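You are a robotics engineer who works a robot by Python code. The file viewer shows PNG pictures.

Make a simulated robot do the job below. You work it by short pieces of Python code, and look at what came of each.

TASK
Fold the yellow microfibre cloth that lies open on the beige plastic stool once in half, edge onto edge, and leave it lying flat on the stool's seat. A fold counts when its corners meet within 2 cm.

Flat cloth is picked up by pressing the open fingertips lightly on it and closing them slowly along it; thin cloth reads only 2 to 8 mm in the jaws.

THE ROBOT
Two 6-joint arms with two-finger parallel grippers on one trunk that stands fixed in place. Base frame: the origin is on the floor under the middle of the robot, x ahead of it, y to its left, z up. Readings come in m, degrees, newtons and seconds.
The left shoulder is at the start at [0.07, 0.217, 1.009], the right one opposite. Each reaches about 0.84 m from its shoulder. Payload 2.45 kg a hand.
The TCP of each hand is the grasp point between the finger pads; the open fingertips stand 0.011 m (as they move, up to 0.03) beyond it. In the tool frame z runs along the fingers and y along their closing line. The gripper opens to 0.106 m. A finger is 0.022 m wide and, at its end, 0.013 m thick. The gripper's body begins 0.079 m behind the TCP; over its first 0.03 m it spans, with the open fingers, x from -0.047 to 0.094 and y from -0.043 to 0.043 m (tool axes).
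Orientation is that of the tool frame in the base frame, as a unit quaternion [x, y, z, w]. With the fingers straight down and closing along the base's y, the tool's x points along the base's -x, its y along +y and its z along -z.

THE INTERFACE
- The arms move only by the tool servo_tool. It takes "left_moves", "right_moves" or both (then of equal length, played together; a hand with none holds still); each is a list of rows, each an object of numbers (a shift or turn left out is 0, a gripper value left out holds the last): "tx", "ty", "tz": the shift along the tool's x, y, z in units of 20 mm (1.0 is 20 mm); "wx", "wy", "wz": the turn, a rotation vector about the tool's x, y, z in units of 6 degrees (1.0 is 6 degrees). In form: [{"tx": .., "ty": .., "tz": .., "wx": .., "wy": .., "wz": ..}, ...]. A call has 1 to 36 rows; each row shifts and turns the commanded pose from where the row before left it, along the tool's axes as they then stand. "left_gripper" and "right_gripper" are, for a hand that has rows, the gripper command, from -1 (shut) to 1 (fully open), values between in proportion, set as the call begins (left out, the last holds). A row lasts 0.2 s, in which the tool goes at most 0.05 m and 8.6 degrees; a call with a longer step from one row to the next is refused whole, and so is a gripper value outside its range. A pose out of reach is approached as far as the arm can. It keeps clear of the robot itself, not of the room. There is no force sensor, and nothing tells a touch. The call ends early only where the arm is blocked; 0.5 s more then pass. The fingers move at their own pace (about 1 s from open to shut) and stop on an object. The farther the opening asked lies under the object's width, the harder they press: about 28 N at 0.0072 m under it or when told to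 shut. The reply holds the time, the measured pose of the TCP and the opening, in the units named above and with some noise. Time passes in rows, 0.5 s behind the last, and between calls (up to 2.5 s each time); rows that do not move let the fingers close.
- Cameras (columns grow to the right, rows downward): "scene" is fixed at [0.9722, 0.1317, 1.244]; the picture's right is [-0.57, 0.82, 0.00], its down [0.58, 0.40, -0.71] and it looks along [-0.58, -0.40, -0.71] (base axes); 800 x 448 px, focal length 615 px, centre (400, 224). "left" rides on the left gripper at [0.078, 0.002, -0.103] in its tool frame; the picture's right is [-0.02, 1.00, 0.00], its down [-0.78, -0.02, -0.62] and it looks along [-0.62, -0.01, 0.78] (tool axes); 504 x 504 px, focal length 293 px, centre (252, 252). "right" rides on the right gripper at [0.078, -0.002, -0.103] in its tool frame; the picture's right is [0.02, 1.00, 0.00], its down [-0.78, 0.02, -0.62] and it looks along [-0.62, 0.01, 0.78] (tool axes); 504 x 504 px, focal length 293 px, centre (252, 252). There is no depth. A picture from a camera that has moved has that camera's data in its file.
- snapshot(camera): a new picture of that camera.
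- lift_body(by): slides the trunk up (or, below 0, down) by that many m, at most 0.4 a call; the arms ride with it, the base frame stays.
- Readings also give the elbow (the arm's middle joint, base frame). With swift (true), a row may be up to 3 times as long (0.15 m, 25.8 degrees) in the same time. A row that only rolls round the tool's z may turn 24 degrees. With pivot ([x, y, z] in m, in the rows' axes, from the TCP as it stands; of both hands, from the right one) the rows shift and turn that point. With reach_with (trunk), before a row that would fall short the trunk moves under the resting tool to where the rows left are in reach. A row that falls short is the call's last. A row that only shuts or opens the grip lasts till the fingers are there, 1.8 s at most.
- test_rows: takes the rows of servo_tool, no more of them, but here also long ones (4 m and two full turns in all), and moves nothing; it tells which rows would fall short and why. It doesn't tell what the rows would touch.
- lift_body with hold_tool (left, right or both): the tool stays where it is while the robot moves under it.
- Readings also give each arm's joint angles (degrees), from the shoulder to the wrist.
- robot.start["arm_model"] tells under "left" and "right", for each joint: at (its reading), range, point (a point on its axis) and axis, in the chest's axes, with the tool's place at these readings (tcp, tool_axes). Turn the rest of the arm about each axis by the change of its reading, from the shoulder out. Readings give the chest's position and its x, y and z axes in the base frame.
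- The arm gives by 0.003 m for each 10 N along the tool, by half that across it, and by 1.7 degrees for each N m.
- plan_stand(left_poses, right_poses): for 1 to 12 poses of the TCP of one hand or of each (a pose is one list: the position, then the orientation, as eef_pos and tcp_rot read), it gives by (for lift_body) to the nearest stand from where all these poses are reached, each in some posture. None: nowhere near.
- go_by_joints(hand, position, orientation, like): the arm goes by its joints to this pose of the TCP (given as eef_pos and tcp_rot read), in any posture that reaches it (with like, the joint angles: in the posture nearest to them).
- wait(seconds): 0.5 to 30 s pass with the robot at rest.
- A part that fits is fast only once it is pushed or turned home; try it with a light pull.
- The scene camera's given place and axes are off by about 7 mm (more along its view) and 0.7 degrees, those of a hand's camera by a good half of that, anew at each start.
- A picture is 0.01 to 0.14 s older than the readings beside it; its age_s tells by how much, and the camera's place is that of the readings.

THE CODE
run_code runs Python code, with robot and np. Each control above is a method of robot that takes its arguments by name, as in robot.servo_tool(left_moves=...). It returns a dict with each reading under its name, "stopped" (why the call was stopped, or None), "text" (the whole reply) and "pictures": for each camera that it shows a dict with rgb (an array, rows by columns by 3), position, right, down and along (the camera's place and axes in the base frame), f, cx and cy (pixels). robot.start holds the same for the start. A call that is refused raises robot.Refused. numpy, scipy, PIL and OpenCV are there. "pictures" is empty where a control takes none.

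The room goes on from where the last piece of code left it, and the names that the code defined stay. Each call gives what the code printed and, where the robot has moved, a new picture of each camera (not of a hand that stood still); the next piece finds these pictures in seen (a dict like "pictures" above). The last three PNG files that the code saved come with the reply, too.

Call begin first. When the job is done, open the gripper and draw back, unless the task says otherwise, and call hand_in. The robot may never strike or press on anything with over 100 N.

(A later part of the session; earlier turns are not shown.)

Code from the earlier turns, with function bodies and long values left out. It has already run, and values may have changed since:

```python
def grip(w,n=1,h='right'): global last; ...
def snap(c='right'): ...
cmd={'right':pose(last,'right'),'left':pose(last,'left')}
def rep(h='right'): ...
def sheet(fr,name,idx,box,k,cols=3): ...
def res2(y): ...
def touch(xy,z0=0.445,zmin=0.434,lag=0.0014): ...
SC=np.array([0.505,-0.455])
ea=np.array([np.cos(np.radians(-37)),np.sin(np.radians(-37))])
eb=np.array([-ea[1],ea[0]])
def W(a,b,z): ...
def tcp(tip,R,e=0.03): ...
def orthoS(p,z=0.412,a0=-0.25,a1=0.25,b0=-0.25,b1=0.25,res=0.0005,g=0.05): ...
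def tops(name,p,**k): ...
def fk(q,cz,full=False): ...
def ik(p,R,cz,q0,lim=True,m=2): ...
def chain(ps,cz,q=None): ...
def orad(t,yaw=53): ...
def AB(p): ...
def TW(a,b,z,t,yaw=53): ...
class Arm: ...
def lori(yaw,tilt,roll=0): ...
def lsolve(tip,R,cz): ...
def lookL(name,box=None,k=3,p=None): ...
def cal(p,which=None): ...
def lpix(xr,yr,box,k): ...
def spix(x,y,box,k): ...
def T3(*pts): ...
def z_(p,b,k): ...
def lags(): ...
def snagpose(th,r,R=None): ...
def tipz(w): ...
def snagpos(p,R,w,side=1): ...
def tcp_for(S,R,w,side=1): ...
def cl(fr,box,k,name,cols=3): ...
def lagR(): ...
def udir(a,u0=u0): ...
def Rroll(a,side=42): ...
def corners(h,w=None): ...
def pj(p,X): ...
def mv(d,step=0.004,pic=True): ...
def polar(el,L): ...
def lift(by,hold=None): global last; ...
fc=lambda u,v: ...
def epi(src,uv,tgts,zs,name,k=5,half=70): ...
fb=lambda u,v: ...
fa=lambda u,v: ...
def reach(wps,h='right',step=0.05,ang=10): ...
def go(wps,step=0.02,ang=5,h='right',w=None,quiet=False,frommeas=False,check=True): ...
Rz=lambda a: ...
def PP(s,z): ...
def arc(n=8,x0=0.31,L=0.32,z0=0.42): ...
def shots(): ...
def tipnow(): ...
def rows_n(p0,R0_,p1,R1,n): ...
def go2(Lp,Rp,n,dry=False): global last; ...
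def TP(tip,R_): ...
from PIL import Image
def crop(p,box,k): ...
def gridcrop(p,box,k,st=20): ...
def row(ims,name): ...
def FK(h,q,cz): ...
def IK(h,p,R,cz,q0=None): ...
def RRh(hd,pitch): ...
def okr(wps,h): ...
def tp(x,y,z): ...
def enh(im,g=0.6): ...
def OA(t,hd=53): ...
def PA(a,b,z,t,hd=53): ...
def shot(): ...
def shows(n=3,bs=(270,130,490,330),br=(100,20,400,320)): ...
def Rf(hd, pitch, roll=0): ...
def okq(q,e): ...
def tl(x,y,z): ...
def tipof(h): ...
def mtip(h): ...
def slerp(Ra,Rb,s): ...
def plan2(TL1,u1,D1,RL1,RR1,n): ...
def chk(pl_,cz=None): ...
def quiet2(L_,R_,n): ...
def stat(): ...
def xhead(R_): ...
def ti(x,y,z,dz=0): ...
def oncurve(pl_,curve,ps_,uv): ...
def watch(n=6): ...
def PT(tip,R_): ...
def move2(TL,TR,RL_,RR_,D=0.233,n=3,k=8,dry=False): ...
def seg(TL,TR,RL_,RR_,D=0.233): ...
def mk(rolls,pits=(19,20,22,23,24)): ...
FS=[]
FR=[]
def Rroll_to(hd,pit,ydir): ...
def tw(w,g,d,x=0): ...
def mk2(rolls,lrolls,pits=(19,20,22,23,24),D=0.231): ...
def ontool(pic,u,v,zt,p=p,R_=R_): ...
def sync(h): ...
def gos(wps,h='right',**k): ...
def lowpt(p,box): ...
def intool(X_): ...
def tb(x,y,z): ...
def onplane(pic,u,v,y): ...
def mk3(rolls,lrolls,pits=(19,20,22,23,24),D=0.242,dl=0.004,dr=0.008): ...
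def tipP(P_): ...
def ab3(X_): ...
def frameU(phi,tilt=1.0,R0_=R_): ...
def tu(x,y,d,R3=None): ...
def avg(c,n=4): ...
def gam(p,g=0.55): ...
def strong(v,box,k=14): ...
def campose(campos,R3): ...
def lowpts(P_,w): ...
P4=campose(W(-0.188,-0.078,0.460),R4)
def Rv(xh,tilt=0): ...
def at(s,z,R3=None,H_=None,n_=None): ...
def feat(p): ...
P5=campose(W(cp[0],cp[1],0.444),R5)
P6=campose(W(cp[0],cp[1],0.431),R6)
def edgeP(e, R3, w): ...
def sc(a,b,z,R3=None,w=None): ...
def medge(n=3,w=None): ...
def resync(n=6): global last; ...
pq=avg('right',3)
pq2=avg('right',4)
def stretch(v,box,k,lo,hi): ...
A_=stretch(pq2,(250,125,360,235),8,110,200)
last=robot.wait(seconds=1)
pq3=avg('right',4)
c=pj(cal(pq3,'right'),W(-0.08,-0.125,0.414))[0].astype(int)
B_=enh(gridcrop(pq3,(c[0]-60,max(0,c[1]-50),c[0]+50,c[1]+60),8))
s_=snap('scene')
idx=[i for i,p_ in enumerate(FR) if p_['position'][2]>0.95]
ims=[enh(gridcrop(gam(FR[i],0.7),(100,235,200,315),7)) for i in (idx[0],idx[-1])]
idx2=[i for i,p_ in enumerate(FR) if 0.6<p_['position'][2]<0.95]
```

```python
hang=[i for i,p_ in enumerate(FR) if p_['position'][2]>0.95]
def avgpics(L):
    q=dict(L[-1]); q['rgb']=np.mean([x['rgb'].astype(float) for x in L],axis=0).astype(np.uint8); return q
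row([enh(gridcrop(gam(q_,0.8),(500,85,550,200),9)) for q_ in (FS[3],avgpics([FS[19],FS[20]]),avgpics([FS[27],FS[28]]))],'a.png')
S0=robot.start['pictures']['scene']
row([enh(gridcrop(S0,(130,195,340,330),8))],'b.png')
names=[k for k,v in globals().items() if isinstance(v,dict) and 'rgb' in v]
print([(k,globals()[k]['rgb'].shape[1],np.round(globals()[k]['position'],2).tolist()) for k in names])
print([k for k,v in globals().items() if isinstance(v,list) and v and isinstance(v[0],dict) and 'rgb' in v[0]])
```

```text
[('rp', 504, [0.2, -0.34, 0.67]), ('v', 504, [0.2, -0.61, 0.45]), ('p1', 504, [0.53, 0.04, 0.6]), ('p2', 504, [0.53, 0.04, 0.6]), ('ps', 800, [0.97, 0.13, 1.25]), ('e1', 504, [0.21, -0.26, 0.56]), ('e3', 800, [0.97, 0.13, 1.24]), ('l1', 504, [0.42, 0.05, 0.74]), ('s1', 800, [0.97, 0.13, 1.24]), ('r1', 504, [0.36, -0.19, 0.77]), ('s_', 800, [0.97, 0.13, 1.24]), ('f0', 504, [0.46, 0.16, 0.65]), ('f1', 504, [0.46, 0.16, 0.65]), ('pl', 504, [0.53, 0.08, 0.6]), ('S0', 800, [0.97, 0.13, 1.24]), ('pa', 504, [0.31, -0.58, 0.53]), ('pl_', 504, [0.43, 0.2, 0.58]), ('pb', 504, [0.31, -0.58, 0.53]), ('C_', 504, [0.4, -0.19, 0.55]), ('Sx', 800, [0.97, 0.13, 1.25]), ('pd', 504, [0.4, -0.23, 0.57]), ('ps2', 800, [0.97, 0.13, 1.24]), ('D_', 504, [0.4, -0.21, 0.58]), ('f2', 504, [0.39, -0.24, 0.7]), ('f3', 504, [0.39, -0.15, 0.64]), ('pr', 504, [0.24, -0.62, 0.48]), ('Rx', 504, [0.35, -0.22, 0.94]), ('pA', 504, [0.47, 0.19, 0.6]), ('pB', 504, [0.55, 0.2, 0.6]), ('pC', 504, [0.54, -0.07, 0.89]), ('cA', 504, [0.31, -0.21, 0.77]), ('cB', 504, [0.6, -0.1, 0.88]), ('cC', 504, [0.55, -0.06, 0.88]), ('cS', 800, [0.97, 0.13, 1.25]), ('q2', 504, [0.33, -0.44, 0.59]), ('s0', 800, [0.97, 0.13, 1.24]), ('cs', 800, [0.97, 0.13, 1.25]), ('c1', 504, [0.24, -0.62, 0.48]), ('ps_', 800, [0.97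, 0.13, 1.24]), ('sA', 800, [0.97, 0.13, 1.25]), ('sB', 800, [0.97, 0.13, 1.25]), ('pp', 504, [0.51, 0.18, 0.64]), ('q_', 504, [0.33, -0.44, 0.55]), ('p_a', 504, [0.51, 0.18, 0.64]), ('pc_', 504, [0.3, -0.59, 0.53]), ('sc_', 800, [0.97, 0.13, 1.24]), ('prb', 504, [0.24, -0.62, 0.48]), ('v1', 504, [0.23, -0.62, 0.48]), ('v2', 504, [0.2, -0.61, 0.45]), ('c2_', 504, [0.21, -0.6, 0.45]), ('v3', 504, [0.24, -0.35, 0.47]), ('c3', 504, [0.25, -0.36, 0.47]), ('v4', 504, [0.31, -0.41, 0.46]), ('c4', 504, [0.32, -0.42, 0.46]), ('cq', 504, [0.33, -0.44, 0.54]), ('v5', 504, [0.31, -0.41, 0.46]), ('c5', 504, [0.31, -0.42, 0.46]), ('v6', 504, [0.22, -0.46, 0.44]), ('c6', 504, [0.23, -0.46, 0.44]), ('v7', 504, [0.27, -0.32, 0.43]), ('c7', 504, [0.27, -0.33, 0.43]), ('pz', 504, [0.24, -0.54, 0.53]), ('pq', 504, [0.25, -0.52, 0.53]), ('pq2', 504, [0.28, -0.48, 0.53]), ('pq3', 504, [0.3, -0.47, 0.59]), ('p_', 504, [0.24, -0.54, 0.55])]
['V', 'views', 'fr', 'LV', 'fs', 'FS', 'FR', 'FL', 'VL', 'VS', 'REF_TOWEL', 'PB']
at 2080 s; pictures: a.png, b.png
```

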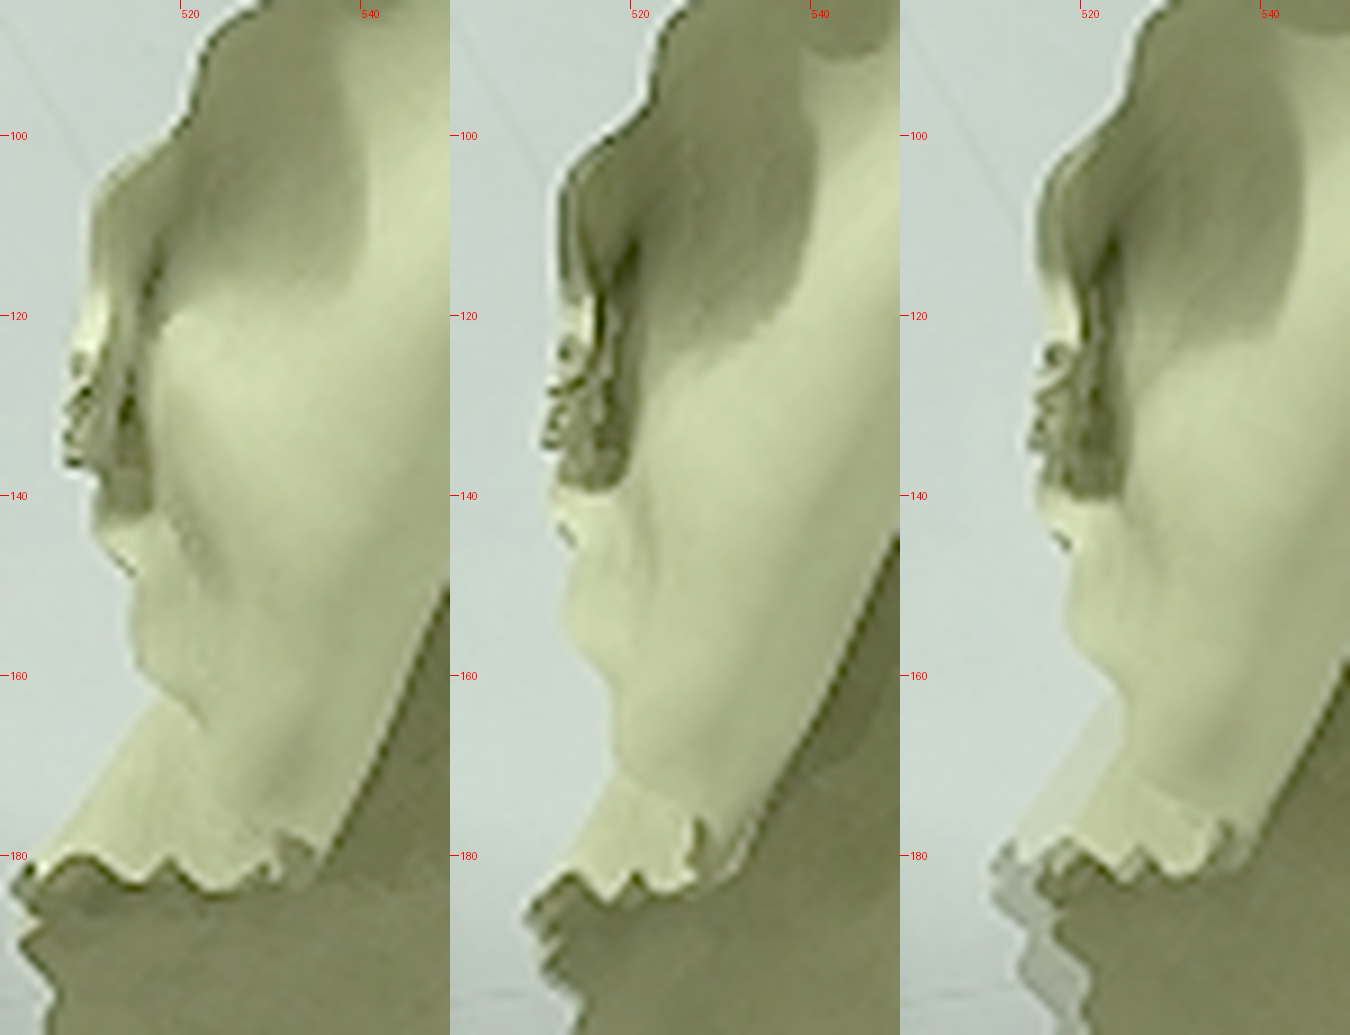

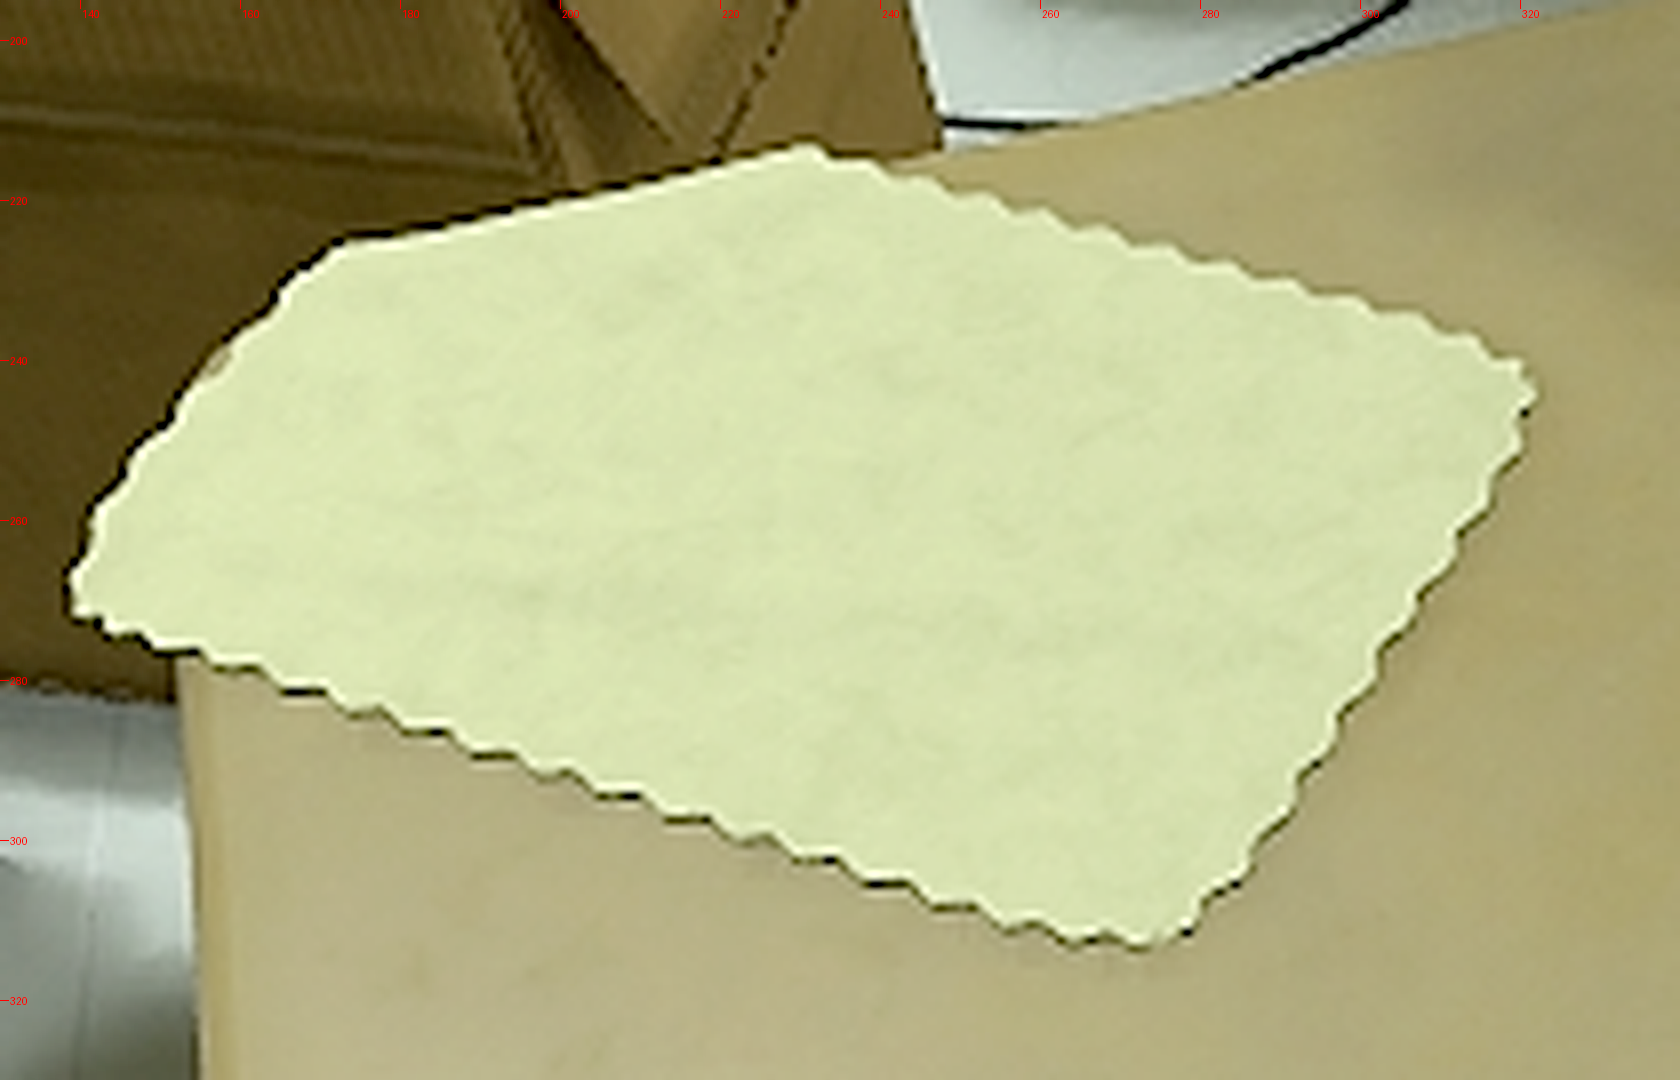

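```python
print(P4,P5,P6)
p=robot.snapshot(camera='scene')
from PIL import Image
Image.fromarray(p['pictures']['scene']['rgb']).resize((1600,896),Image.LANCZOS).save('a.png')
p=robot.snapshot(camera='right')
Image.fromarray(p['pictures']['right']['rgb']).resize((1008,1008),Image.LANCZOS).save('b.png')
```

```text
(array([ 0.3702, -0.5171,  0.4671]), Rotation.from_matrix(array([[-0.2625,  0.8829,  0.3892],
                            [ 0.4937,  0.4695, -0.732 ],
                            [-0.829 ,  0.    , -0.5592]]))) (array([ 0.3355, -0.5001,  0.4712]), Rotation.from_matrix(array([[-0.3971,  0.342 ,  0.8517],
                            [ 0.1445,  0.9397, -0.31  ],
                            [-0.9063, -0.    , -0.4226]]))) (array([ 0.3217, -0.433 ,  0.4626]), Rotation.from_matrix(array([[-0.1713,  0.8988,  0.4035],
                            [ 0.3512,  0.4384, -0.8273],
                            [-0.9205,  0.    , -0.3907]])))
at 2080 s; pictures: a.png, b.png
```

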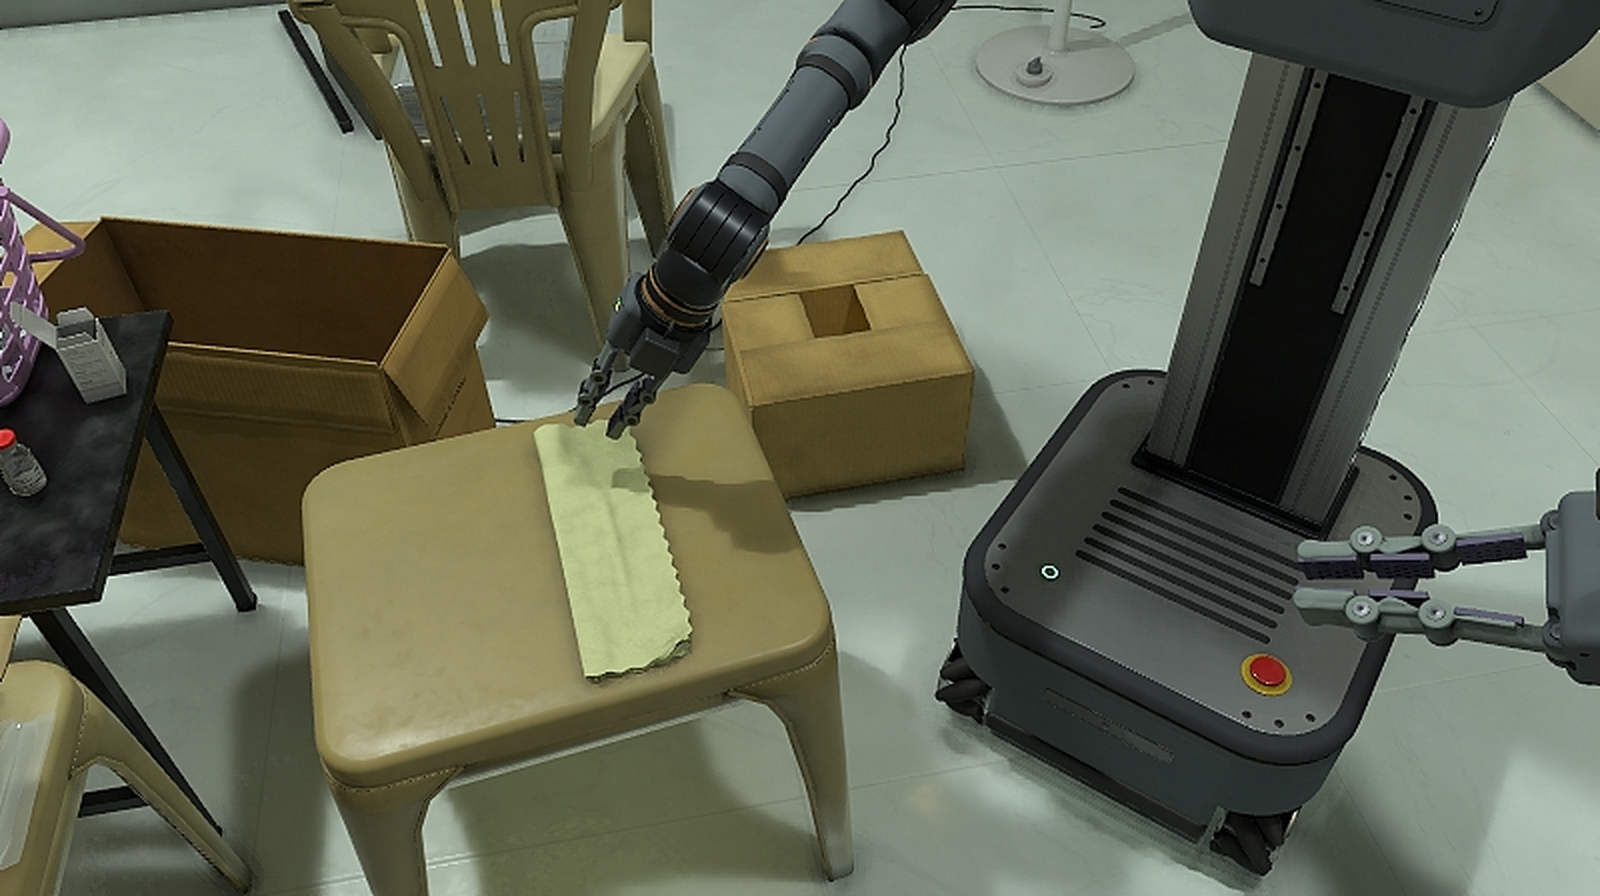

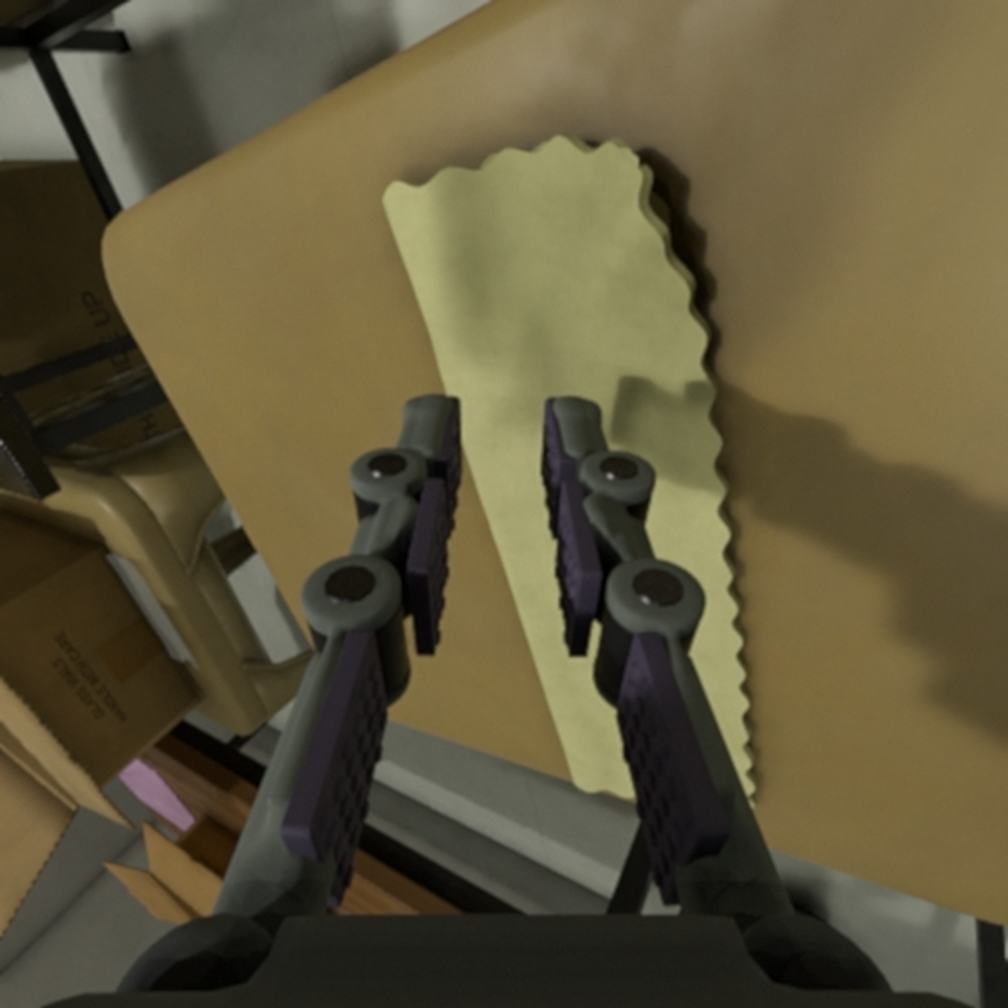

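```python
def up(P_,d): return (P_[0]+np.array([0,0,d]),P_[1])
gos([up(cmd['right'],0.03)])
grip(0.05,3)
print(lowpts(P6,0.05),lowpts(P5,0.05),lowpts(P4,0.05))
gos([up(P6,0.04)],ang=7)
gos([P6],step=0.01)
robot.wait(seconds=0.5)
I6=avg('right',6)
gos([up(P6,0.03),up(P5,0.03)],ang=7)
gos([P5],step=0.01)
robot.wait(seconds=0.5)
I5=avg('right',6)
row([enh(crop(I6,(0,0,504,504),2)),enh(crop(I5,(0,0,504,504),2))],'a.png')
for I in (I6,I5): print(pj(cal(I),W(-0.09,-0.135,0.415)), ab3(I['position']))
```

```text
{'tip': array([-156., -137.,  441.]), 'body': array([-277.,  -81.,  407.]), 'cam': array([-277.,  -61.,  399.])} {'tip': array([ -76., -168.,  449.]), 'body': array([-202., -212.,  419.]), 'cam': array([-217., -197.,  412.])} {'tip': array([ -69., -173.,  441.]), 'body': array([-195., -120.,  433.]), 'cam': array([-198.,  -99.,  428.])}
[[240.725  145.3485]] [-271.  -37.  432.]
[[248.2499 111.7606]] [-228. -177.  445.]
at 2092 s; pictures: scene, right
```

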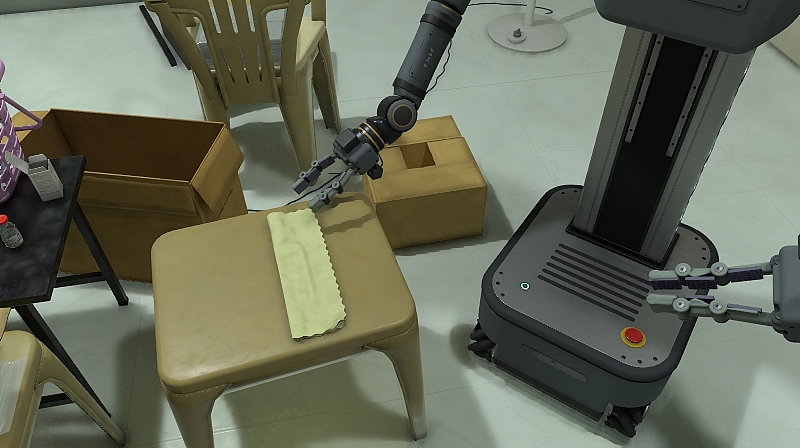

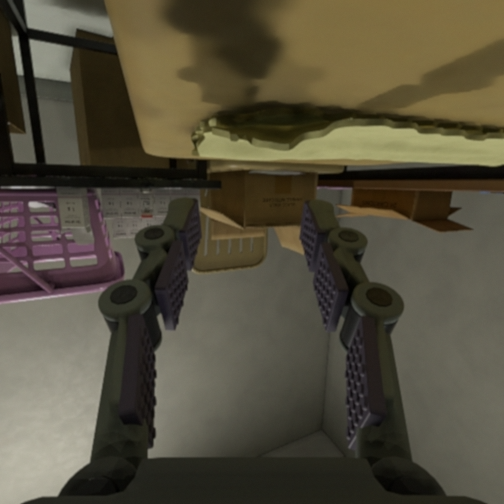

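```python
import os; print(os.getcwd(), os.listdir('.')[:20])
a=enh(crop(I6,(160,90,340,190),7)).rotate(180); b=enh(crop(I5,(170,80,350,180),7)).rotate(180)
o=Image.new('RGB',(a.width,a.height*2)); o.paste(a,(0,0)); o.paste(b,(0,a.height)); o.save('c.png')
```

```text
/workdir/runs/start0 ['now.json', '.link', 'n_scene.png', '.new', 'a.png', '.mark', 'c.png', '.shown', 'n_left.png', 'printed.txt', 'pics', 'n_right.png', 'b.png']
at 2092 s; pictures: c.png
```

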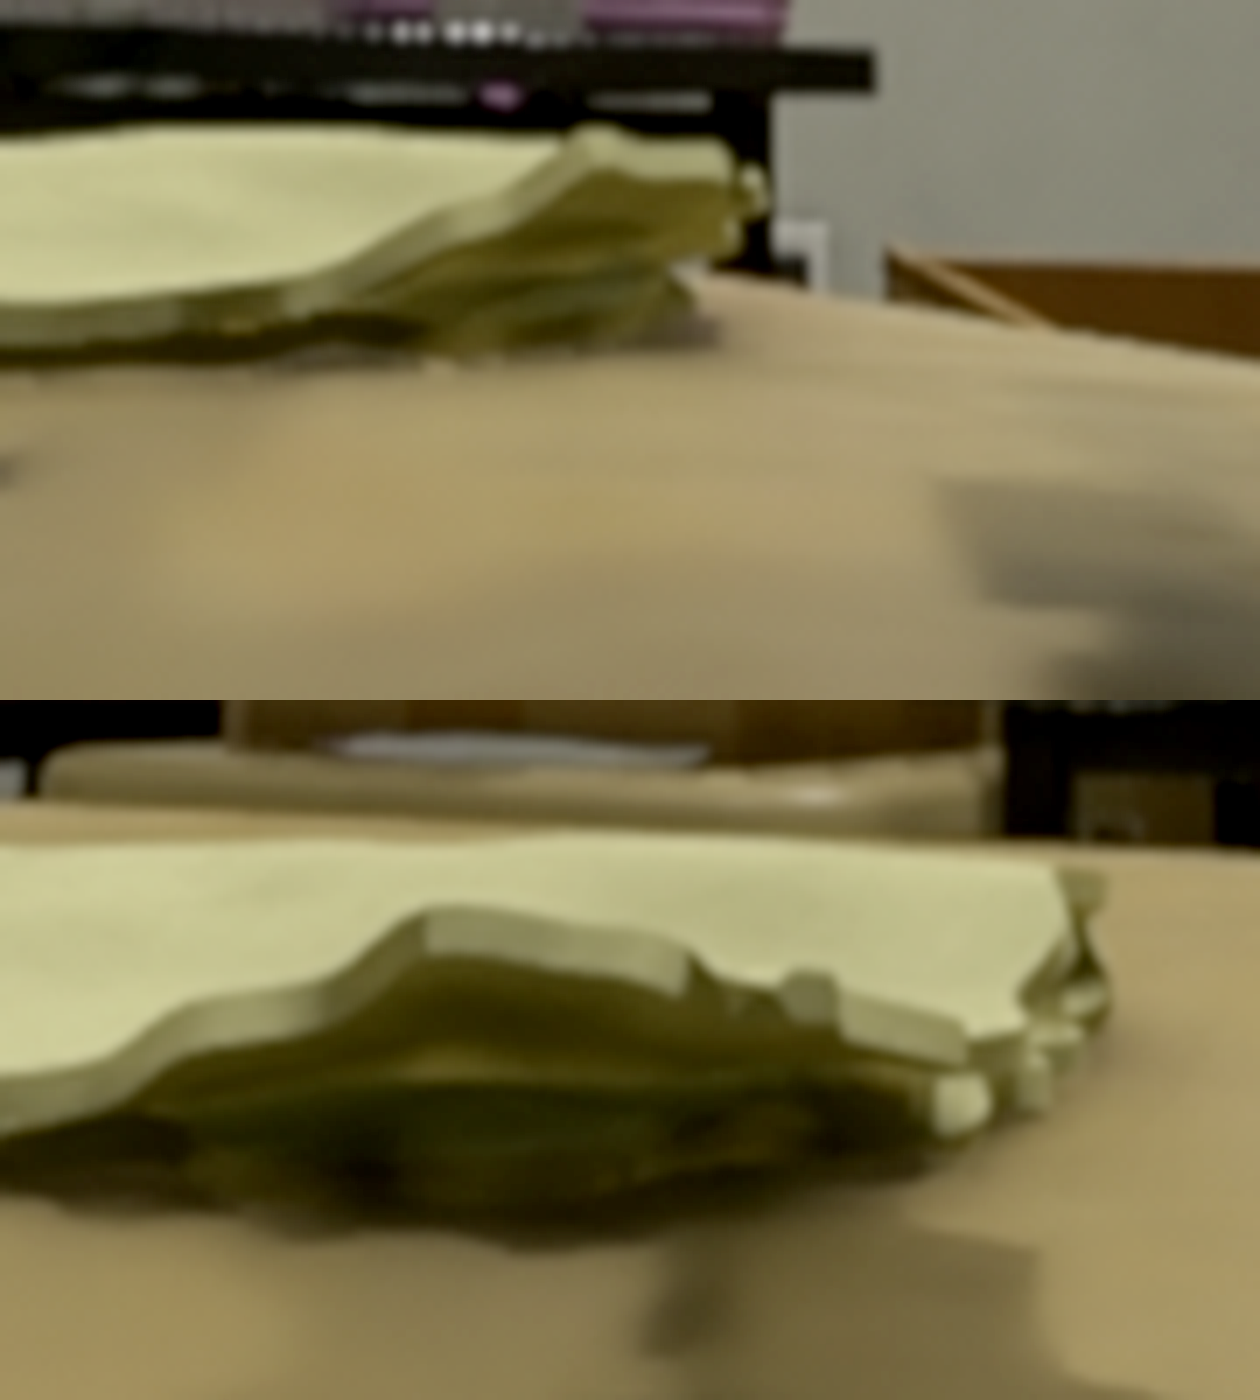

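```python
def row(ims,name):
    Wd=sum(i.width for i in ims); H=max(i.height for i in ims)
    o=Image.new('RGB',(Wd,H)); x=0
    for i in ims: o.paste(i,(x,0)); x+=i.width
    o.save(name)
def col(ims,name):
    Wd=max(i.width for i in ims); H=sum(i.height for i in ims)
    o=Image.new('RGB',(Wd,H)); y=0
    for i in ims: o.paste(i,(0,y)); y+=i.height
    o.save(name)
I5=avg('right',24)
def stretch(im,lo=0,hi=110,g=0.8):
    a=np.asarray(im).astype(float); return Image.fromarray((np.clip((a-lo)/(hi-lo),0,1)**g*255).astype('uint8'))
stretch(crop(I5,(200,90,340,150),10),0,90).rotate(180).save('a.png')
print(last['right_joint angles'])
K=W(-0.088,-0.133,0.413)
for hd in (-60,-37,-20,0,15,30,45,60,75):
    for pitch in (10,20):
        R3=Rf(hd,pitch,180)
        d=np.array([np.cos(np.radians(hd)),np.sin(np.radians(hd)),0])
        # back off until lens is 35 mm outside the seat
        s=0.05
        while True:
            c=K-d*s; a_,b_=AB(c)
            if a_<-0.245 or b_<-0.212: break
            s+=0.002
        c[2]=0.424
        P_=campose(c,R3)
        res=[]
        for cz in (1.0,0.92,0.85):
            q,e,el=IK('right',P_[0],P_[1],cz)
            res.append((cz,okq(q,e),q.round(0)[[0,1,3,4,5,6]].tolist()))
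        print(hd,pitch,round(s,3),res)
```

```text
[-41.2, 37.8, 0.0, 85.7, -100.2, -23.8, 150.0]
Traceback (most recent call last):
  File "code331", line 32, in <module>
    q,e,el=IK('right',P_[0],P_[1],cz)
           ~~^^^^^^^^^^^^^^^^^^^^^^^^
  File "code141", line 10, in IK
    s=least_squares(f,q0[idx],x_scale=30); q=np.zeros(7); q[idx]=s.x
                      ~~^^^^^
IndexError: index 16 is out of bounds for axis 0 with size 7
at 2092 s; pictures: a.png
```

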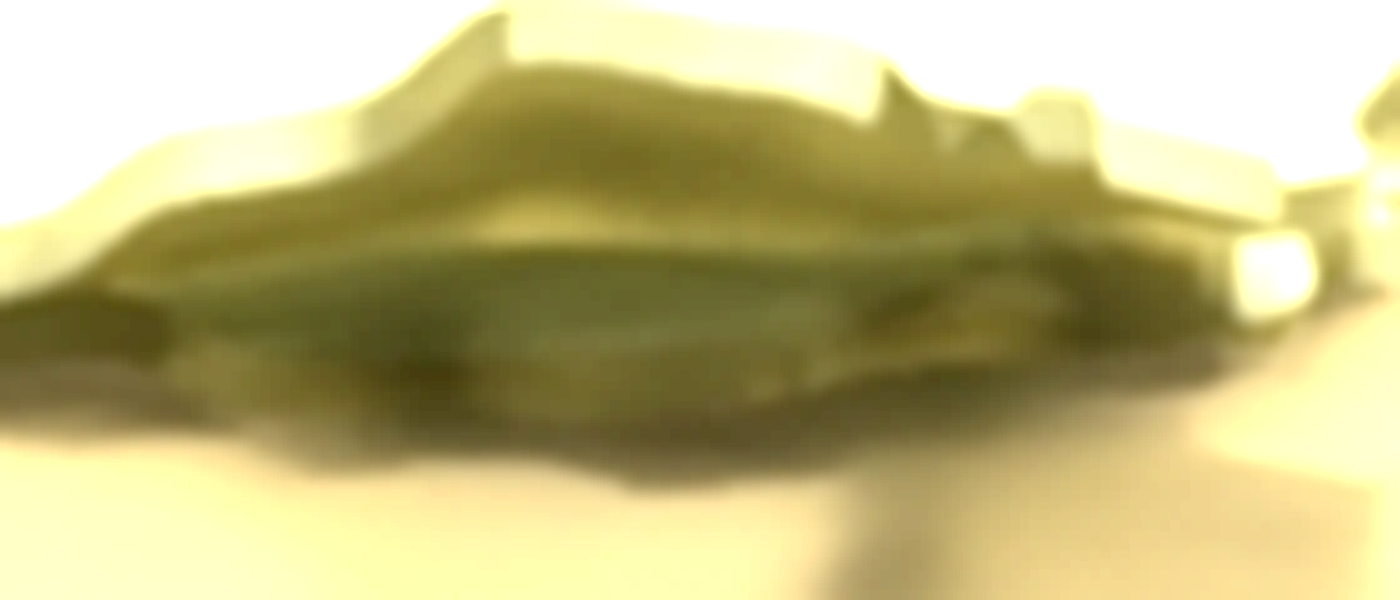

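```python
idx=[0,1,3,4,5,6]
K=W(-0.088,-0.133,0.413)
VP={}
for hd in (-60,-37,-20,0,15,30,45,60,75):
    for pitch in (10,20):
        R3=Rf(hd,pitch,180)
        d=np.array([np.cos(np.radians(hd)),np.sin(np.radians(hd)),0])
        s=0.05
        while True:
            c=K-d*s; a_,b_=AB(c)
            if a_<-0.245 or b_<-0.212: break
            s+=0.002
        c[2]=0.424
        P_=campose(c,R3); VP[hd,pitch]=P_
        res=[]
        for cz in (1.0,0.92,0.85):
            q,e,el=IK('right',P_[0],P_[1],cz)
            res.append((cz,bool(okq(q,e)),q.round(0)[[0,1,3,4,5,6]].astype(int).tolist()))
        print(hd,pitch,round(s,3),res)
```

```text
-60 10 0.172 [(1.0, True, [-26, 9, 82, -90, -58, 123]), (0.92, True, [-34, 13, 103, -78, -61, 109]), (0.85, True, [-39, 20, 119, -68, -68, 99])]
-60 20 0.172 [(1.0, True, [-26, 12, 85, -74, -54, 114]), (0.92, True, [-34, 18, 105, -62, -61, 101]), (0.85, True, [-39, 27, 120, -52, -71, 95])]
-37 10 0.158 [(1.0, True, [-36, 22, 82, -105, -44, 144]), (0.92, True, [-48, 33, 104, -83, -49, 129]), (0.85, True, [-60, 54, 119, -65, -66, 127])]
-37 20 0.158 [(1.0, True, [-36, 25, 85, -88, -35, 132]), (0.92, True, [-47, 38, 106, -66, -45, 119]), (0.85, True, [-62, 67, 120, -48, -66, 128])]
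-20 10 0.166 [(1.0, False, [-40, 30, 77, -128, -41, 171]), (0.92, True, [-56, 46, 99, -100, -47, 154]), (0.85, False, [-84, 90, 113, -65, -84, 156])]
-20 20 0.166 [(1.0, True, [-41, 33, 81, -118, -30, 163]), (0.92, True, [-57, 51, 101, -85, -39, 145]), (0.85, False, [-81, 90, 113, -60, -76, 154])]
0 10 0.132 [(1.0, False, [-32, 37, 61, -162, -48, 203]), (0.92, False, [-52, 55, 85, -130, -45, 186]), (0.85, False, [-81, 90, 97, -88, -76, 173])]
0 20 0.132 [(1.0, False, [-33, 39, 66, -166, -35, 207]), (0.92, False, [-53, 59, 88, -124, -34, 183]), (0.85, False, [-79, 90, 97, -87, -67, 173])]
15 10 0.102 [(1.0, False, [-18, 38, 44, -188, -61, 220]), (0.92, False, [-40, 54, 73, -161, -49, 211]), (0.85, False, [-75, 90, 87, -108, -68, 187])]
15 20 0.102 [(1.0, False, [-20, 40, 51, -195, -49, 226]), (0.92, False, [-42, 57, 77, -165, -38, 216]), (0.85, False, [-72, 90, 87, -110, -58, 189])]
30 10 0.086 [(1.0, False, [7, 38, 11, -214, -85, 222]), (0.92, False, [-27, 52, 59, -188, -63, 228]), (0.85, False, [-86, 105, 77, -108, -80, 194])]
30 20 0.086 [(1.0, False, [-4, 39, 32, -216, -68, 230]), (0.92, False, [-29, 54, 65, -194, -52, 233]), (0.85, False, [-63, 87, 82, -137, -54, 206])]
45 10 0.08 [(1.0, False, [10, 40, 11, -227, -88, 223]), (0.92, False, [-10, 49, 42, -210, -83, 234]), (0.85, False, [-97, 115, 65, -109, -93, 199])]
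45 20 0.08 [(1.0, False, [13, 39, 11, -55, 83, 44]), (0.92, False, [-15, 51, 52, -215, -72, 238]), (0.85, False, [-87, 111, 71, -121, -77, 200])]
60 10 0.08 [(1.0, False, [14, 42, 11, -240, -92, 221]), (0.92, False, [-146, 134, 11, -74, -110, 216]), (0.85, False, [-108, 123, 49, -111, -106, 202])]
60 20 0.08 [(1.0, False, [16, 41, 11, -68, 87, 41]), (0.92, False, [-128, 133, 32, -95, -101, 205]), (0.85, False, [-97, 119, 58, -123, -90, 201])]
75 10 0.086 [(1.0, False, [-147, 137, 11, -86, -97, 208]), (0.92, False, [-142, 133, 11, -89, -111, 211]), (0.85, False, [-129, 130, 19, -100, -121, 211])]
75 20 0.086 [(1.0, False, [20, 42, 11, -81, 91, 37]), (0.92, False, [-140, 134, 11, -96, -106, 210]), (0.85, False, [-109, 126, 41, -123, -104, 202])]
at 2092 s; pictures: none, as the robot has not moved
```

```python
def gpts(w):
    P=[]
    for z in np.linspace(-0.079,0.03,6):
        yy=w/2+(0.013 if z>0.015 else 0.035)
        for x in(-.014,.014):
            for y in(-yy,-w/2,w/2,yy): P.append([x,y,z])
    for x in np.linspace(-0.047,0.094,5):
        for y in(-.043,0,.043):
            for z in(-.079,-.109): P.append([x,y,z])
    for y in(-.03,0,.03):
        for z in(-.085,-.135): P.append([0.105,y,z])
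    for z in(-.13,-.17,-.21,-.25):
        for t in range(0,360,45): P.append([0.052*np.cos(np.radians(t)),0.052*np.sin(np.radians(t)),z])
    return np.array(P)
def boxd(Q,lo,hi):
    d=np.maximum(np.maximum(np.array(lo)-Q,Q-np.array(hi)),0); return np.linalg.norm(d,axis=1).min()
def clear(P_,w=0.03):
    Q=P_[0]+P_[1].apply(gpts(w)); Q=np.c_[(Q[:,:2]-SC)@ea,(Q[:,:2]-SC)@eb,Q[:,2]]
    return min(boxd(Q,[-.215,-.18,0],[.215,.165,.411]),boxd(Q,[-.1,-.15,0],[.005,.15,.432]),boxd(Q,[-1,-1,0],[1,1,.36]))
camR=np.array([[0.02,1,0],[-0.78,0.02,-0.62],[-0.62,0.01,0.78]])
def uv(P_,X_):
    d=P_[1].inv().apply(X_-P_[0])-np.array([0.078,-0.002,-0.103]); e=camR@d; return 252+293*e[0]/e[2],252+293*e[1]/e[2],e[2]
best={}
for name,c in dict(A=(-0.14,-0.212,0.424),B=(-0.09,-0.215,0.424),C=(-0.04,-0.215,0.424)).items():
    out=[]
    for hd in range(-60,46,10):
        for pitch in range(0,50,8):
            for roll in list(range(100,261,10)):
                P_=campose(W(*c),Rf(hd,pitch,roll)); u,v,dz=uv(P_,K)
                if dz<0 or not(70<u<434 and 50<v<185): continue
                cl=clear(P_)
                if cl<0.013: continue
                q,e,el=IK('right',P_[0],P_[1],1.003)
                if okq(q,e) and abs(q[5])>12: out.append((round(float(cl),3),hd,pitch,roll,int(u),int(v),q.round(0)[idx].astype(int).tolist()))
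    out.sort(reverse=True); best[name]=out; print(name,len(out))
    for o in out[:8]: print(o)
print(clear(P5,0.05),clear(P4,0.05),clear(P6,0.05))
```

```text
A 0
B 0
C 0
0.008356237125636823 0.0066857484819133894 0.022567881426920094
at 2092 s; pictures: none, as the robot has not moved
```

```python
import time
t0=time.time()
for name,c in dict(A=(-0.15,-0.225,0.43),B=(-0.09,-0.228,0.43),C=(-0.04,-0.228,0.43)).items():
    out=[];n1=n2=0
    for hd in range(-60,46,10):
        for pitch in range(0,50,8):
            for roll in list(range(100,261,10)):
                P_=campose(W(*c),Rf(hd,pitch,roll)); u,v,dz=uv(P_,K)
                if dz<0 or not(50<u<454 and 40<v<190): continue
                n1+=1
                cl=clear(P_)
                if cl<0.011: continue
                n2+=1
                for cz in (1.003,0.92):
                    q,e,el=IK('right',P_[0],P_[1],cz)
                    if okq(q,e) and abs(q[5])>12: out.append((round(float(cl),3),cz,hd,pitch,roll,int(u),int(v),q.round(0)[idx].astype(int).tolist())); break
    out.sort(reverse=True); best[name]=out; print(name,n1,n2,len(out),time.time()-t0)
    for o in out[:8]: print(o)
```

```text
A 281 10 0 0.6943020820617676
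B 113 13 0 1.5496349334716797
C 2 0 0 1.6541054248809814
at 2092 s; pictures: none, as the robot has not moved
```

```python
seed=np.array([-20,40,0,51,-15,49,46.])
for name,c in dict(A=(-0.15,-0.218,0.426),B=(-0.105,-0.218,0.426),C=(-0.07,-0.218,0.426)).items():
    out=[]
    for hd in range(-10,56,5):
        for pitch in range(4,30,4):
            for roll in list(range(140,221,10)):
                P_=campose(W(*c),Rf(hd,pitch,roll)); u,v,dz=uv(P_,K)
                if dz<0 or not(70<u<434 and 45<v<190): continue
                cl=clear(P_)
                if cl<0.012: continue
                for cz in (1.003,):
                    q,e,el=IK('right',P_[0],P_[1],cz,seed)
                    if okq(q,e) and q[5]<52: out.append((round(float(cl),3),cz,hd,pitch,roll,int(u),int(v),q.round(0)[idx].astype(int).tolist())); break
    out.sort(reverse=True); best[name]=out; print(name,len(out))
    for o in out[:8]: print(o)
```

```text
A 0
B 0
C 0
at 2092 s; pictures: none, as the robot has not moved
```

```python
for c in [(-0.15,-0.218,0.426),(-0.105,-0.218,0.426)]:
  for hd in (5,15,25):
    for pitch in (8,14,20):
        P_=campose(W(*c),Rf(hd,pitch,180)); q,e,el=IK('right',P_[0],P_[1],1.003,seed)
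        print(c,hd,pitch,np.round(uv(P_,K),2),round(clear(P_),3),q.round(0)[idx],round(e,4),lowpts(P_,0.03))
```

```text
(-0.15, -0.218, 0.426) 5 8 [329.32  27.88   0.08] 0.0 [-20.  38.  47.   4.  56.  34.] 0.0 {'tip': array([ -28., -143.,  474.]), 'body': array([-164., -170.,  407.]), 'cam': array([-124., -226.,  397.])}
(-0.15, -0.218, 0.426) 5 14 [323.2   73.09   0.09] 0.0 [-22.  39.  51.   1.  48.  36.] 0.0 {'tip': array([ -25., -140.,  459.]), 'body': array([-108., -235.,  405.]), 'cam': array([-126., -228.,  395.])}
(-0.15, -0.218, 0.426) 5 20 [318.57 112.82   0.09] 0.0 [-22.  40.  54.  -3.  41.  41.] 0.0 {'tip': array([ -23., -138.,  443.]), 'body': array([-110., -237.,  403.]), 'cam': array([-129., -230.,  394.])}
(-0.15, -0.218, 0.426) 15 8 [264.03  27.28   0.08] 0.0 [-16.  38.  40.  -8.  65.  39.] 0.0 {'tip': array([ -43., -123.,  474.]), 'body': array([-104., -226.,  407.]), 'cam': array([-163., -190.,  397.])}
(-0.15, -0.218, 0.426) 15 14 [262.47  72.55   0.09] 0.0 [-18.  39.  46. -11.  57.  42.] 0.0 {'tip': array([ -40., -120.,  459.]), 'body': array([-106., -228.,  405.]), 'cam': array([-125., -224.,  395.])}
(-0.15, -0.218, 0.426) 15 20 [261.22 112.34   0.1 ] 0.0 [-20.  40.  50. -15.  50.  46.] 0.0 {'tip': array([ -38., -117.,  443.]), 'body': array([-107., -230.,  403.]), 'cam': array([-127., -226.,  394.])}
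(-0.15, -0.218, 0.426) 25 8 [199.33  24.95   0.08] 0.0 [-10.  38.  31. -19.  76.  42.] 0.0 {'tip': array([ -61., -106.,  474.]), 'body': array([-104., -218.,  407.]), 'cam': array([-123., -216.,  397.])}
(-0.15, -0.218, 0.426) 25 14 [202.29  70.51   0.09] 0.0 [-14.  39.  39. -21.  67.  45.] 0.0 {'tip': array([ -59., -102.,  459.]), 'body': array([-105., -220.,  405.]), 'cam': array([-125., -219.,  395.])}
(-0.15, -0.218, 0.426) 25 20 [204.38 110.51   0.09] 0.002 [-16.  40.  45. -25.  59.  48.] 0.0 {'tip': array([ -58., -100.,  443.]), 'body': array([-182., -182.,  403.]), 'cam': array([-126., -222.,  394.])}
(-0.105, -0.218, 0.426) 5 8 [535.28   4.76   0.05] 0.0 [-6. 37. 31. -6. 61. 40.] 0.0 {'tip': array([  17., -143.,  474.]), 'body': array([-119., -170.,  407.]), 'cam': array([ -79., -226.,  397.])}
(-0.105, -0.218, 0.426) 5 14 [512.39  53.33   0.06] 0.0 [-9. 38. 37. -9. 52. 43.] 0.0 {'tip': array([  20., -140.,  459.]), 'body': array([ -63., -235.,  405.]), 'cam': array([ -81., -228.,  395.])}
(-0.105, -0.218, 0.426) 5 20 [495.28  95.34   0.06] 0.0 [-10.  39.  41. -14.  45.  48.] 0.0 {'tip': array([  22., -138.,  443.]), 'body': array([ -65., -237.,  403.]), 'cam': array([ -84., -230.,  394.])}
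(-0.105, -0.218, 0.426) 15 8 [441.32  11.44   0.06] 0.0 [  7.  37.  11. -22.  77.  41.] 0.0077 {'tip': array([   2., -123.,  474.]), 'body': array([ -59., -226.,  407.]), 'cam': array([-118., -190.,  397.])}
(-0.105, -0.218, 0.426) 15 14 [426.28  58.98   0.07] 0.0 [ -2.  38.  26. -21.  65.  46.] 0.0 {'tip': array([   5., -120.,  459.]), 'body': array([ -61., -228.,  405.]), 'cam': array([ -80., -224.,  395.])}
(-0.105, -0.218, 0.426) 15 20 [415.01 100.31   0.07] 0.0 [ -5.  39.  33. -25.  56.  50.] 0.0 {'tip': array([   7., -117.,  443.]), 'body': array([ -62., -230.,  403.]), 'cam': array([ -82., -226.,  394.])}
(-0.105, -0.218, 0.426) 25 8 [364.38  14.68   0.06] 0.0 [  7.  38.  11. -29.  81.  43.] 0.0553 {'tip': array([ -16., -106.,  474.]), 'body': array([ -59., -218.,  407.]), 'cam': array([ -78., -216.,  397.])}
(-0.105, -0.218, 0.426) 25 14 [355.32  61.72   0.07] 0.0 [  9.  38.  11. -34.  78.  44.] 0.02 {'tip': array([ -14., -102.,  459.]), 'body': array([ -60., -220.,  405.]), 'cam': array([ -80., -219.,  395.])}
(-0.105, -0.218, 0.426) 25 20 [348.5  102.72   0.07] 0.002 [  3.  39.  22. -36.  69.  49.] 0.0 {'tip': array([ -13., -100.,  443.]), 'body': array([-137., -182.,  403.]), 'cam': array([ -81., -222.,  394.])}
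at 2092 s; pictures: none, as the robot has not moved
```

```python
cur=np.array(last['right_joint angles'],float)
for az in (-20,0,20,40):
    d=np.array([np.cos(np.radians(az)),np.sin(np.radians(az)),0]); c=K-d*0.09; c[2]=0.453
    for sd,nm in ((cur,'same'),(seed,'flip')):
        out=[]
        for hd in range(az-50,az+31,8):
            for pitch in range(18,42,3):
                for roll in list(range(150,211,10)):
                    P_=campose(c,Rf(hd,pitch,roll)); u,v,dz=uv(P_,K)
                    if dz<0 or not(70<u<434 and 40<v<190): continue
                    cl=clear(P_)
                    if cl<0.008: continue
                    q,e,el=IK('right',P_[0],P_[1],1.003,sd)
                    if okq(q,e) and q[5]<52 and (q[5]<-10 if nm=='same' else q[5]>10): out.append((round(float(cl),3),hd,pitch,roll,int(u),int(v),q.round(0)[idx].astype(int).tolist()))
        out.sort(reverse=True); best[az,nm]=(c,out); print(az,nm,ab3(c),len(out))
        for o in out[:4]: print('   ',o)
```

```text
-20 same [-174. -159.  453.] 7
    (0.01, -14, 27, 180, 216, 41, [-32, 40, 80, -111, -13, 159])
    (0.01, -22, 30, 180, 262, 65, [-31, 39, 81, -73, -14, 125])
    (0.01, -22, 27, 180, 263, 43, [-32, 39, 81, -84, -17, 135])
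    (0.01, -30, 30, 180, 307, 64, [-30, 38, 82, -60, -21, 114])
-20 flip [-174. -159.  453.] 8
    (0.01, 2, 30, 180, 121, 50, [-31, 42, 78, -4, 14, 44])
    (0.01, -14, 27, 180, 216, 41, [-32, 40, 80, 69, 13, -21])
    (0.01, -22, 30, 180, 262, 65, [-31, 39, 81, 107, 14, -55])
    (0.01, -22, 27, 180, 263, 43, [-32, 39, 81, 96, 17, -45])
0 same [-160. -187.  453.] 2
    (0.01, -18, 30, 180, 354, 60, [-30, 42, 76, -103, -11, 156])
    (0.01, -26, 30, 180, 407, 52, [-30, 42, 77, -74, -15, 131])
0 flip [-160. -187.  453.] 18
    (0.012, 22, 24, 200, 128, 59, [-21, 44, 58, -24, 46, 74])
    (0.012, 14, 24, 200, 174, 47, [-24, 44, 61, -15, 39, 71])
    (0.01, 30, 27, 190, 72, 52, [-23, 44, 61, -33, 48, 68])
    (0.01, 22, 30, 180, 121, 50, [-27, 45, 68, -29, 36, 60])
20 same [-137. -208.  453.] 0
20 flip [-137. -208.  453.] 14
    (0.014, 26, 27, 180, 216, 41, [-21, 45, 58, -30, 48, 58])
    (0.013, 26, 27, 190, 220, 48, [-18, 45, 53, -32, 51, 68])
    (0.013, 18, 27, 190, 266, 40, [-20, 45, 56, -25, 43, 68])
    (0.012, 18, 27, 180, 263, 43, [-23, 45, 60, -23, 40, 57])
40 same [-108. -221.  453.] 0
40 flip [-108. -221.  453.] 11
    (0.012, 22, 27, 170, 351, 59, [-17, 44, 53, -30, 47, 49])
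    (0.012, 22, 24, 160, 350, 59, [-20, 44, 55, -25, 48, 34])
    (0.012, 14, 27, 170, 401, 62, [-19, 44, 56, -24, 39, 48])
    (0.012, 14, 24, 170, 410, 40, [-19, 44, 55, -20, 42, 44])
at 2092 s; pictures: none, as the robot has not moved
```

```python
c=best[0,'same'][0]
P7=campose(c,Rf(-20,29,180)); print(clear(P7,0.05),uv(P7,K),IK('right',P7[0],P7[1],1.003)[0].round(0))
gos([up(P5,0.025)],step=0.01)
gos([up(P7,0.02)],step=0.006,ang=1)
gos([P7],step=0.005)
rep()
robot.wait(seconds=0.5)
I7=avg('right',24)
u,v=pj(cal(I7),K)[0]; print(u,v); u=int(u);v=int(v)
box=(u-90,max(v-45,0),u+90,max(v-45,0)+100)
col([stretch(crop(I7,box,7),0,100).rotate(180),enh(crop(I7,box,7)).rotate(180)],'a.png')
```

```text
0.009658694742802287 (np.float64(368.88578298976734), np.float64(51.57619673849351), np.float64(0.07685976107891572)) [-31.  42.   0.  77. -97. -13. 151.]
right pos [ 0.3855 -0.5499  0.4714] err [-0.0503  0.2241  0.1151] rot err [-0.4  0.1  0.4] w 0.0496 J [-31.6, 42.6, 0.0, 77.6, -94.8, -13.7, 148.6] elb [-0.0191, -0.4178, 0.8003] chest 1.0025 stop None
392.8276643275205 32.110409634870535
at 2098 s; pictures: scene, right, a.png
```

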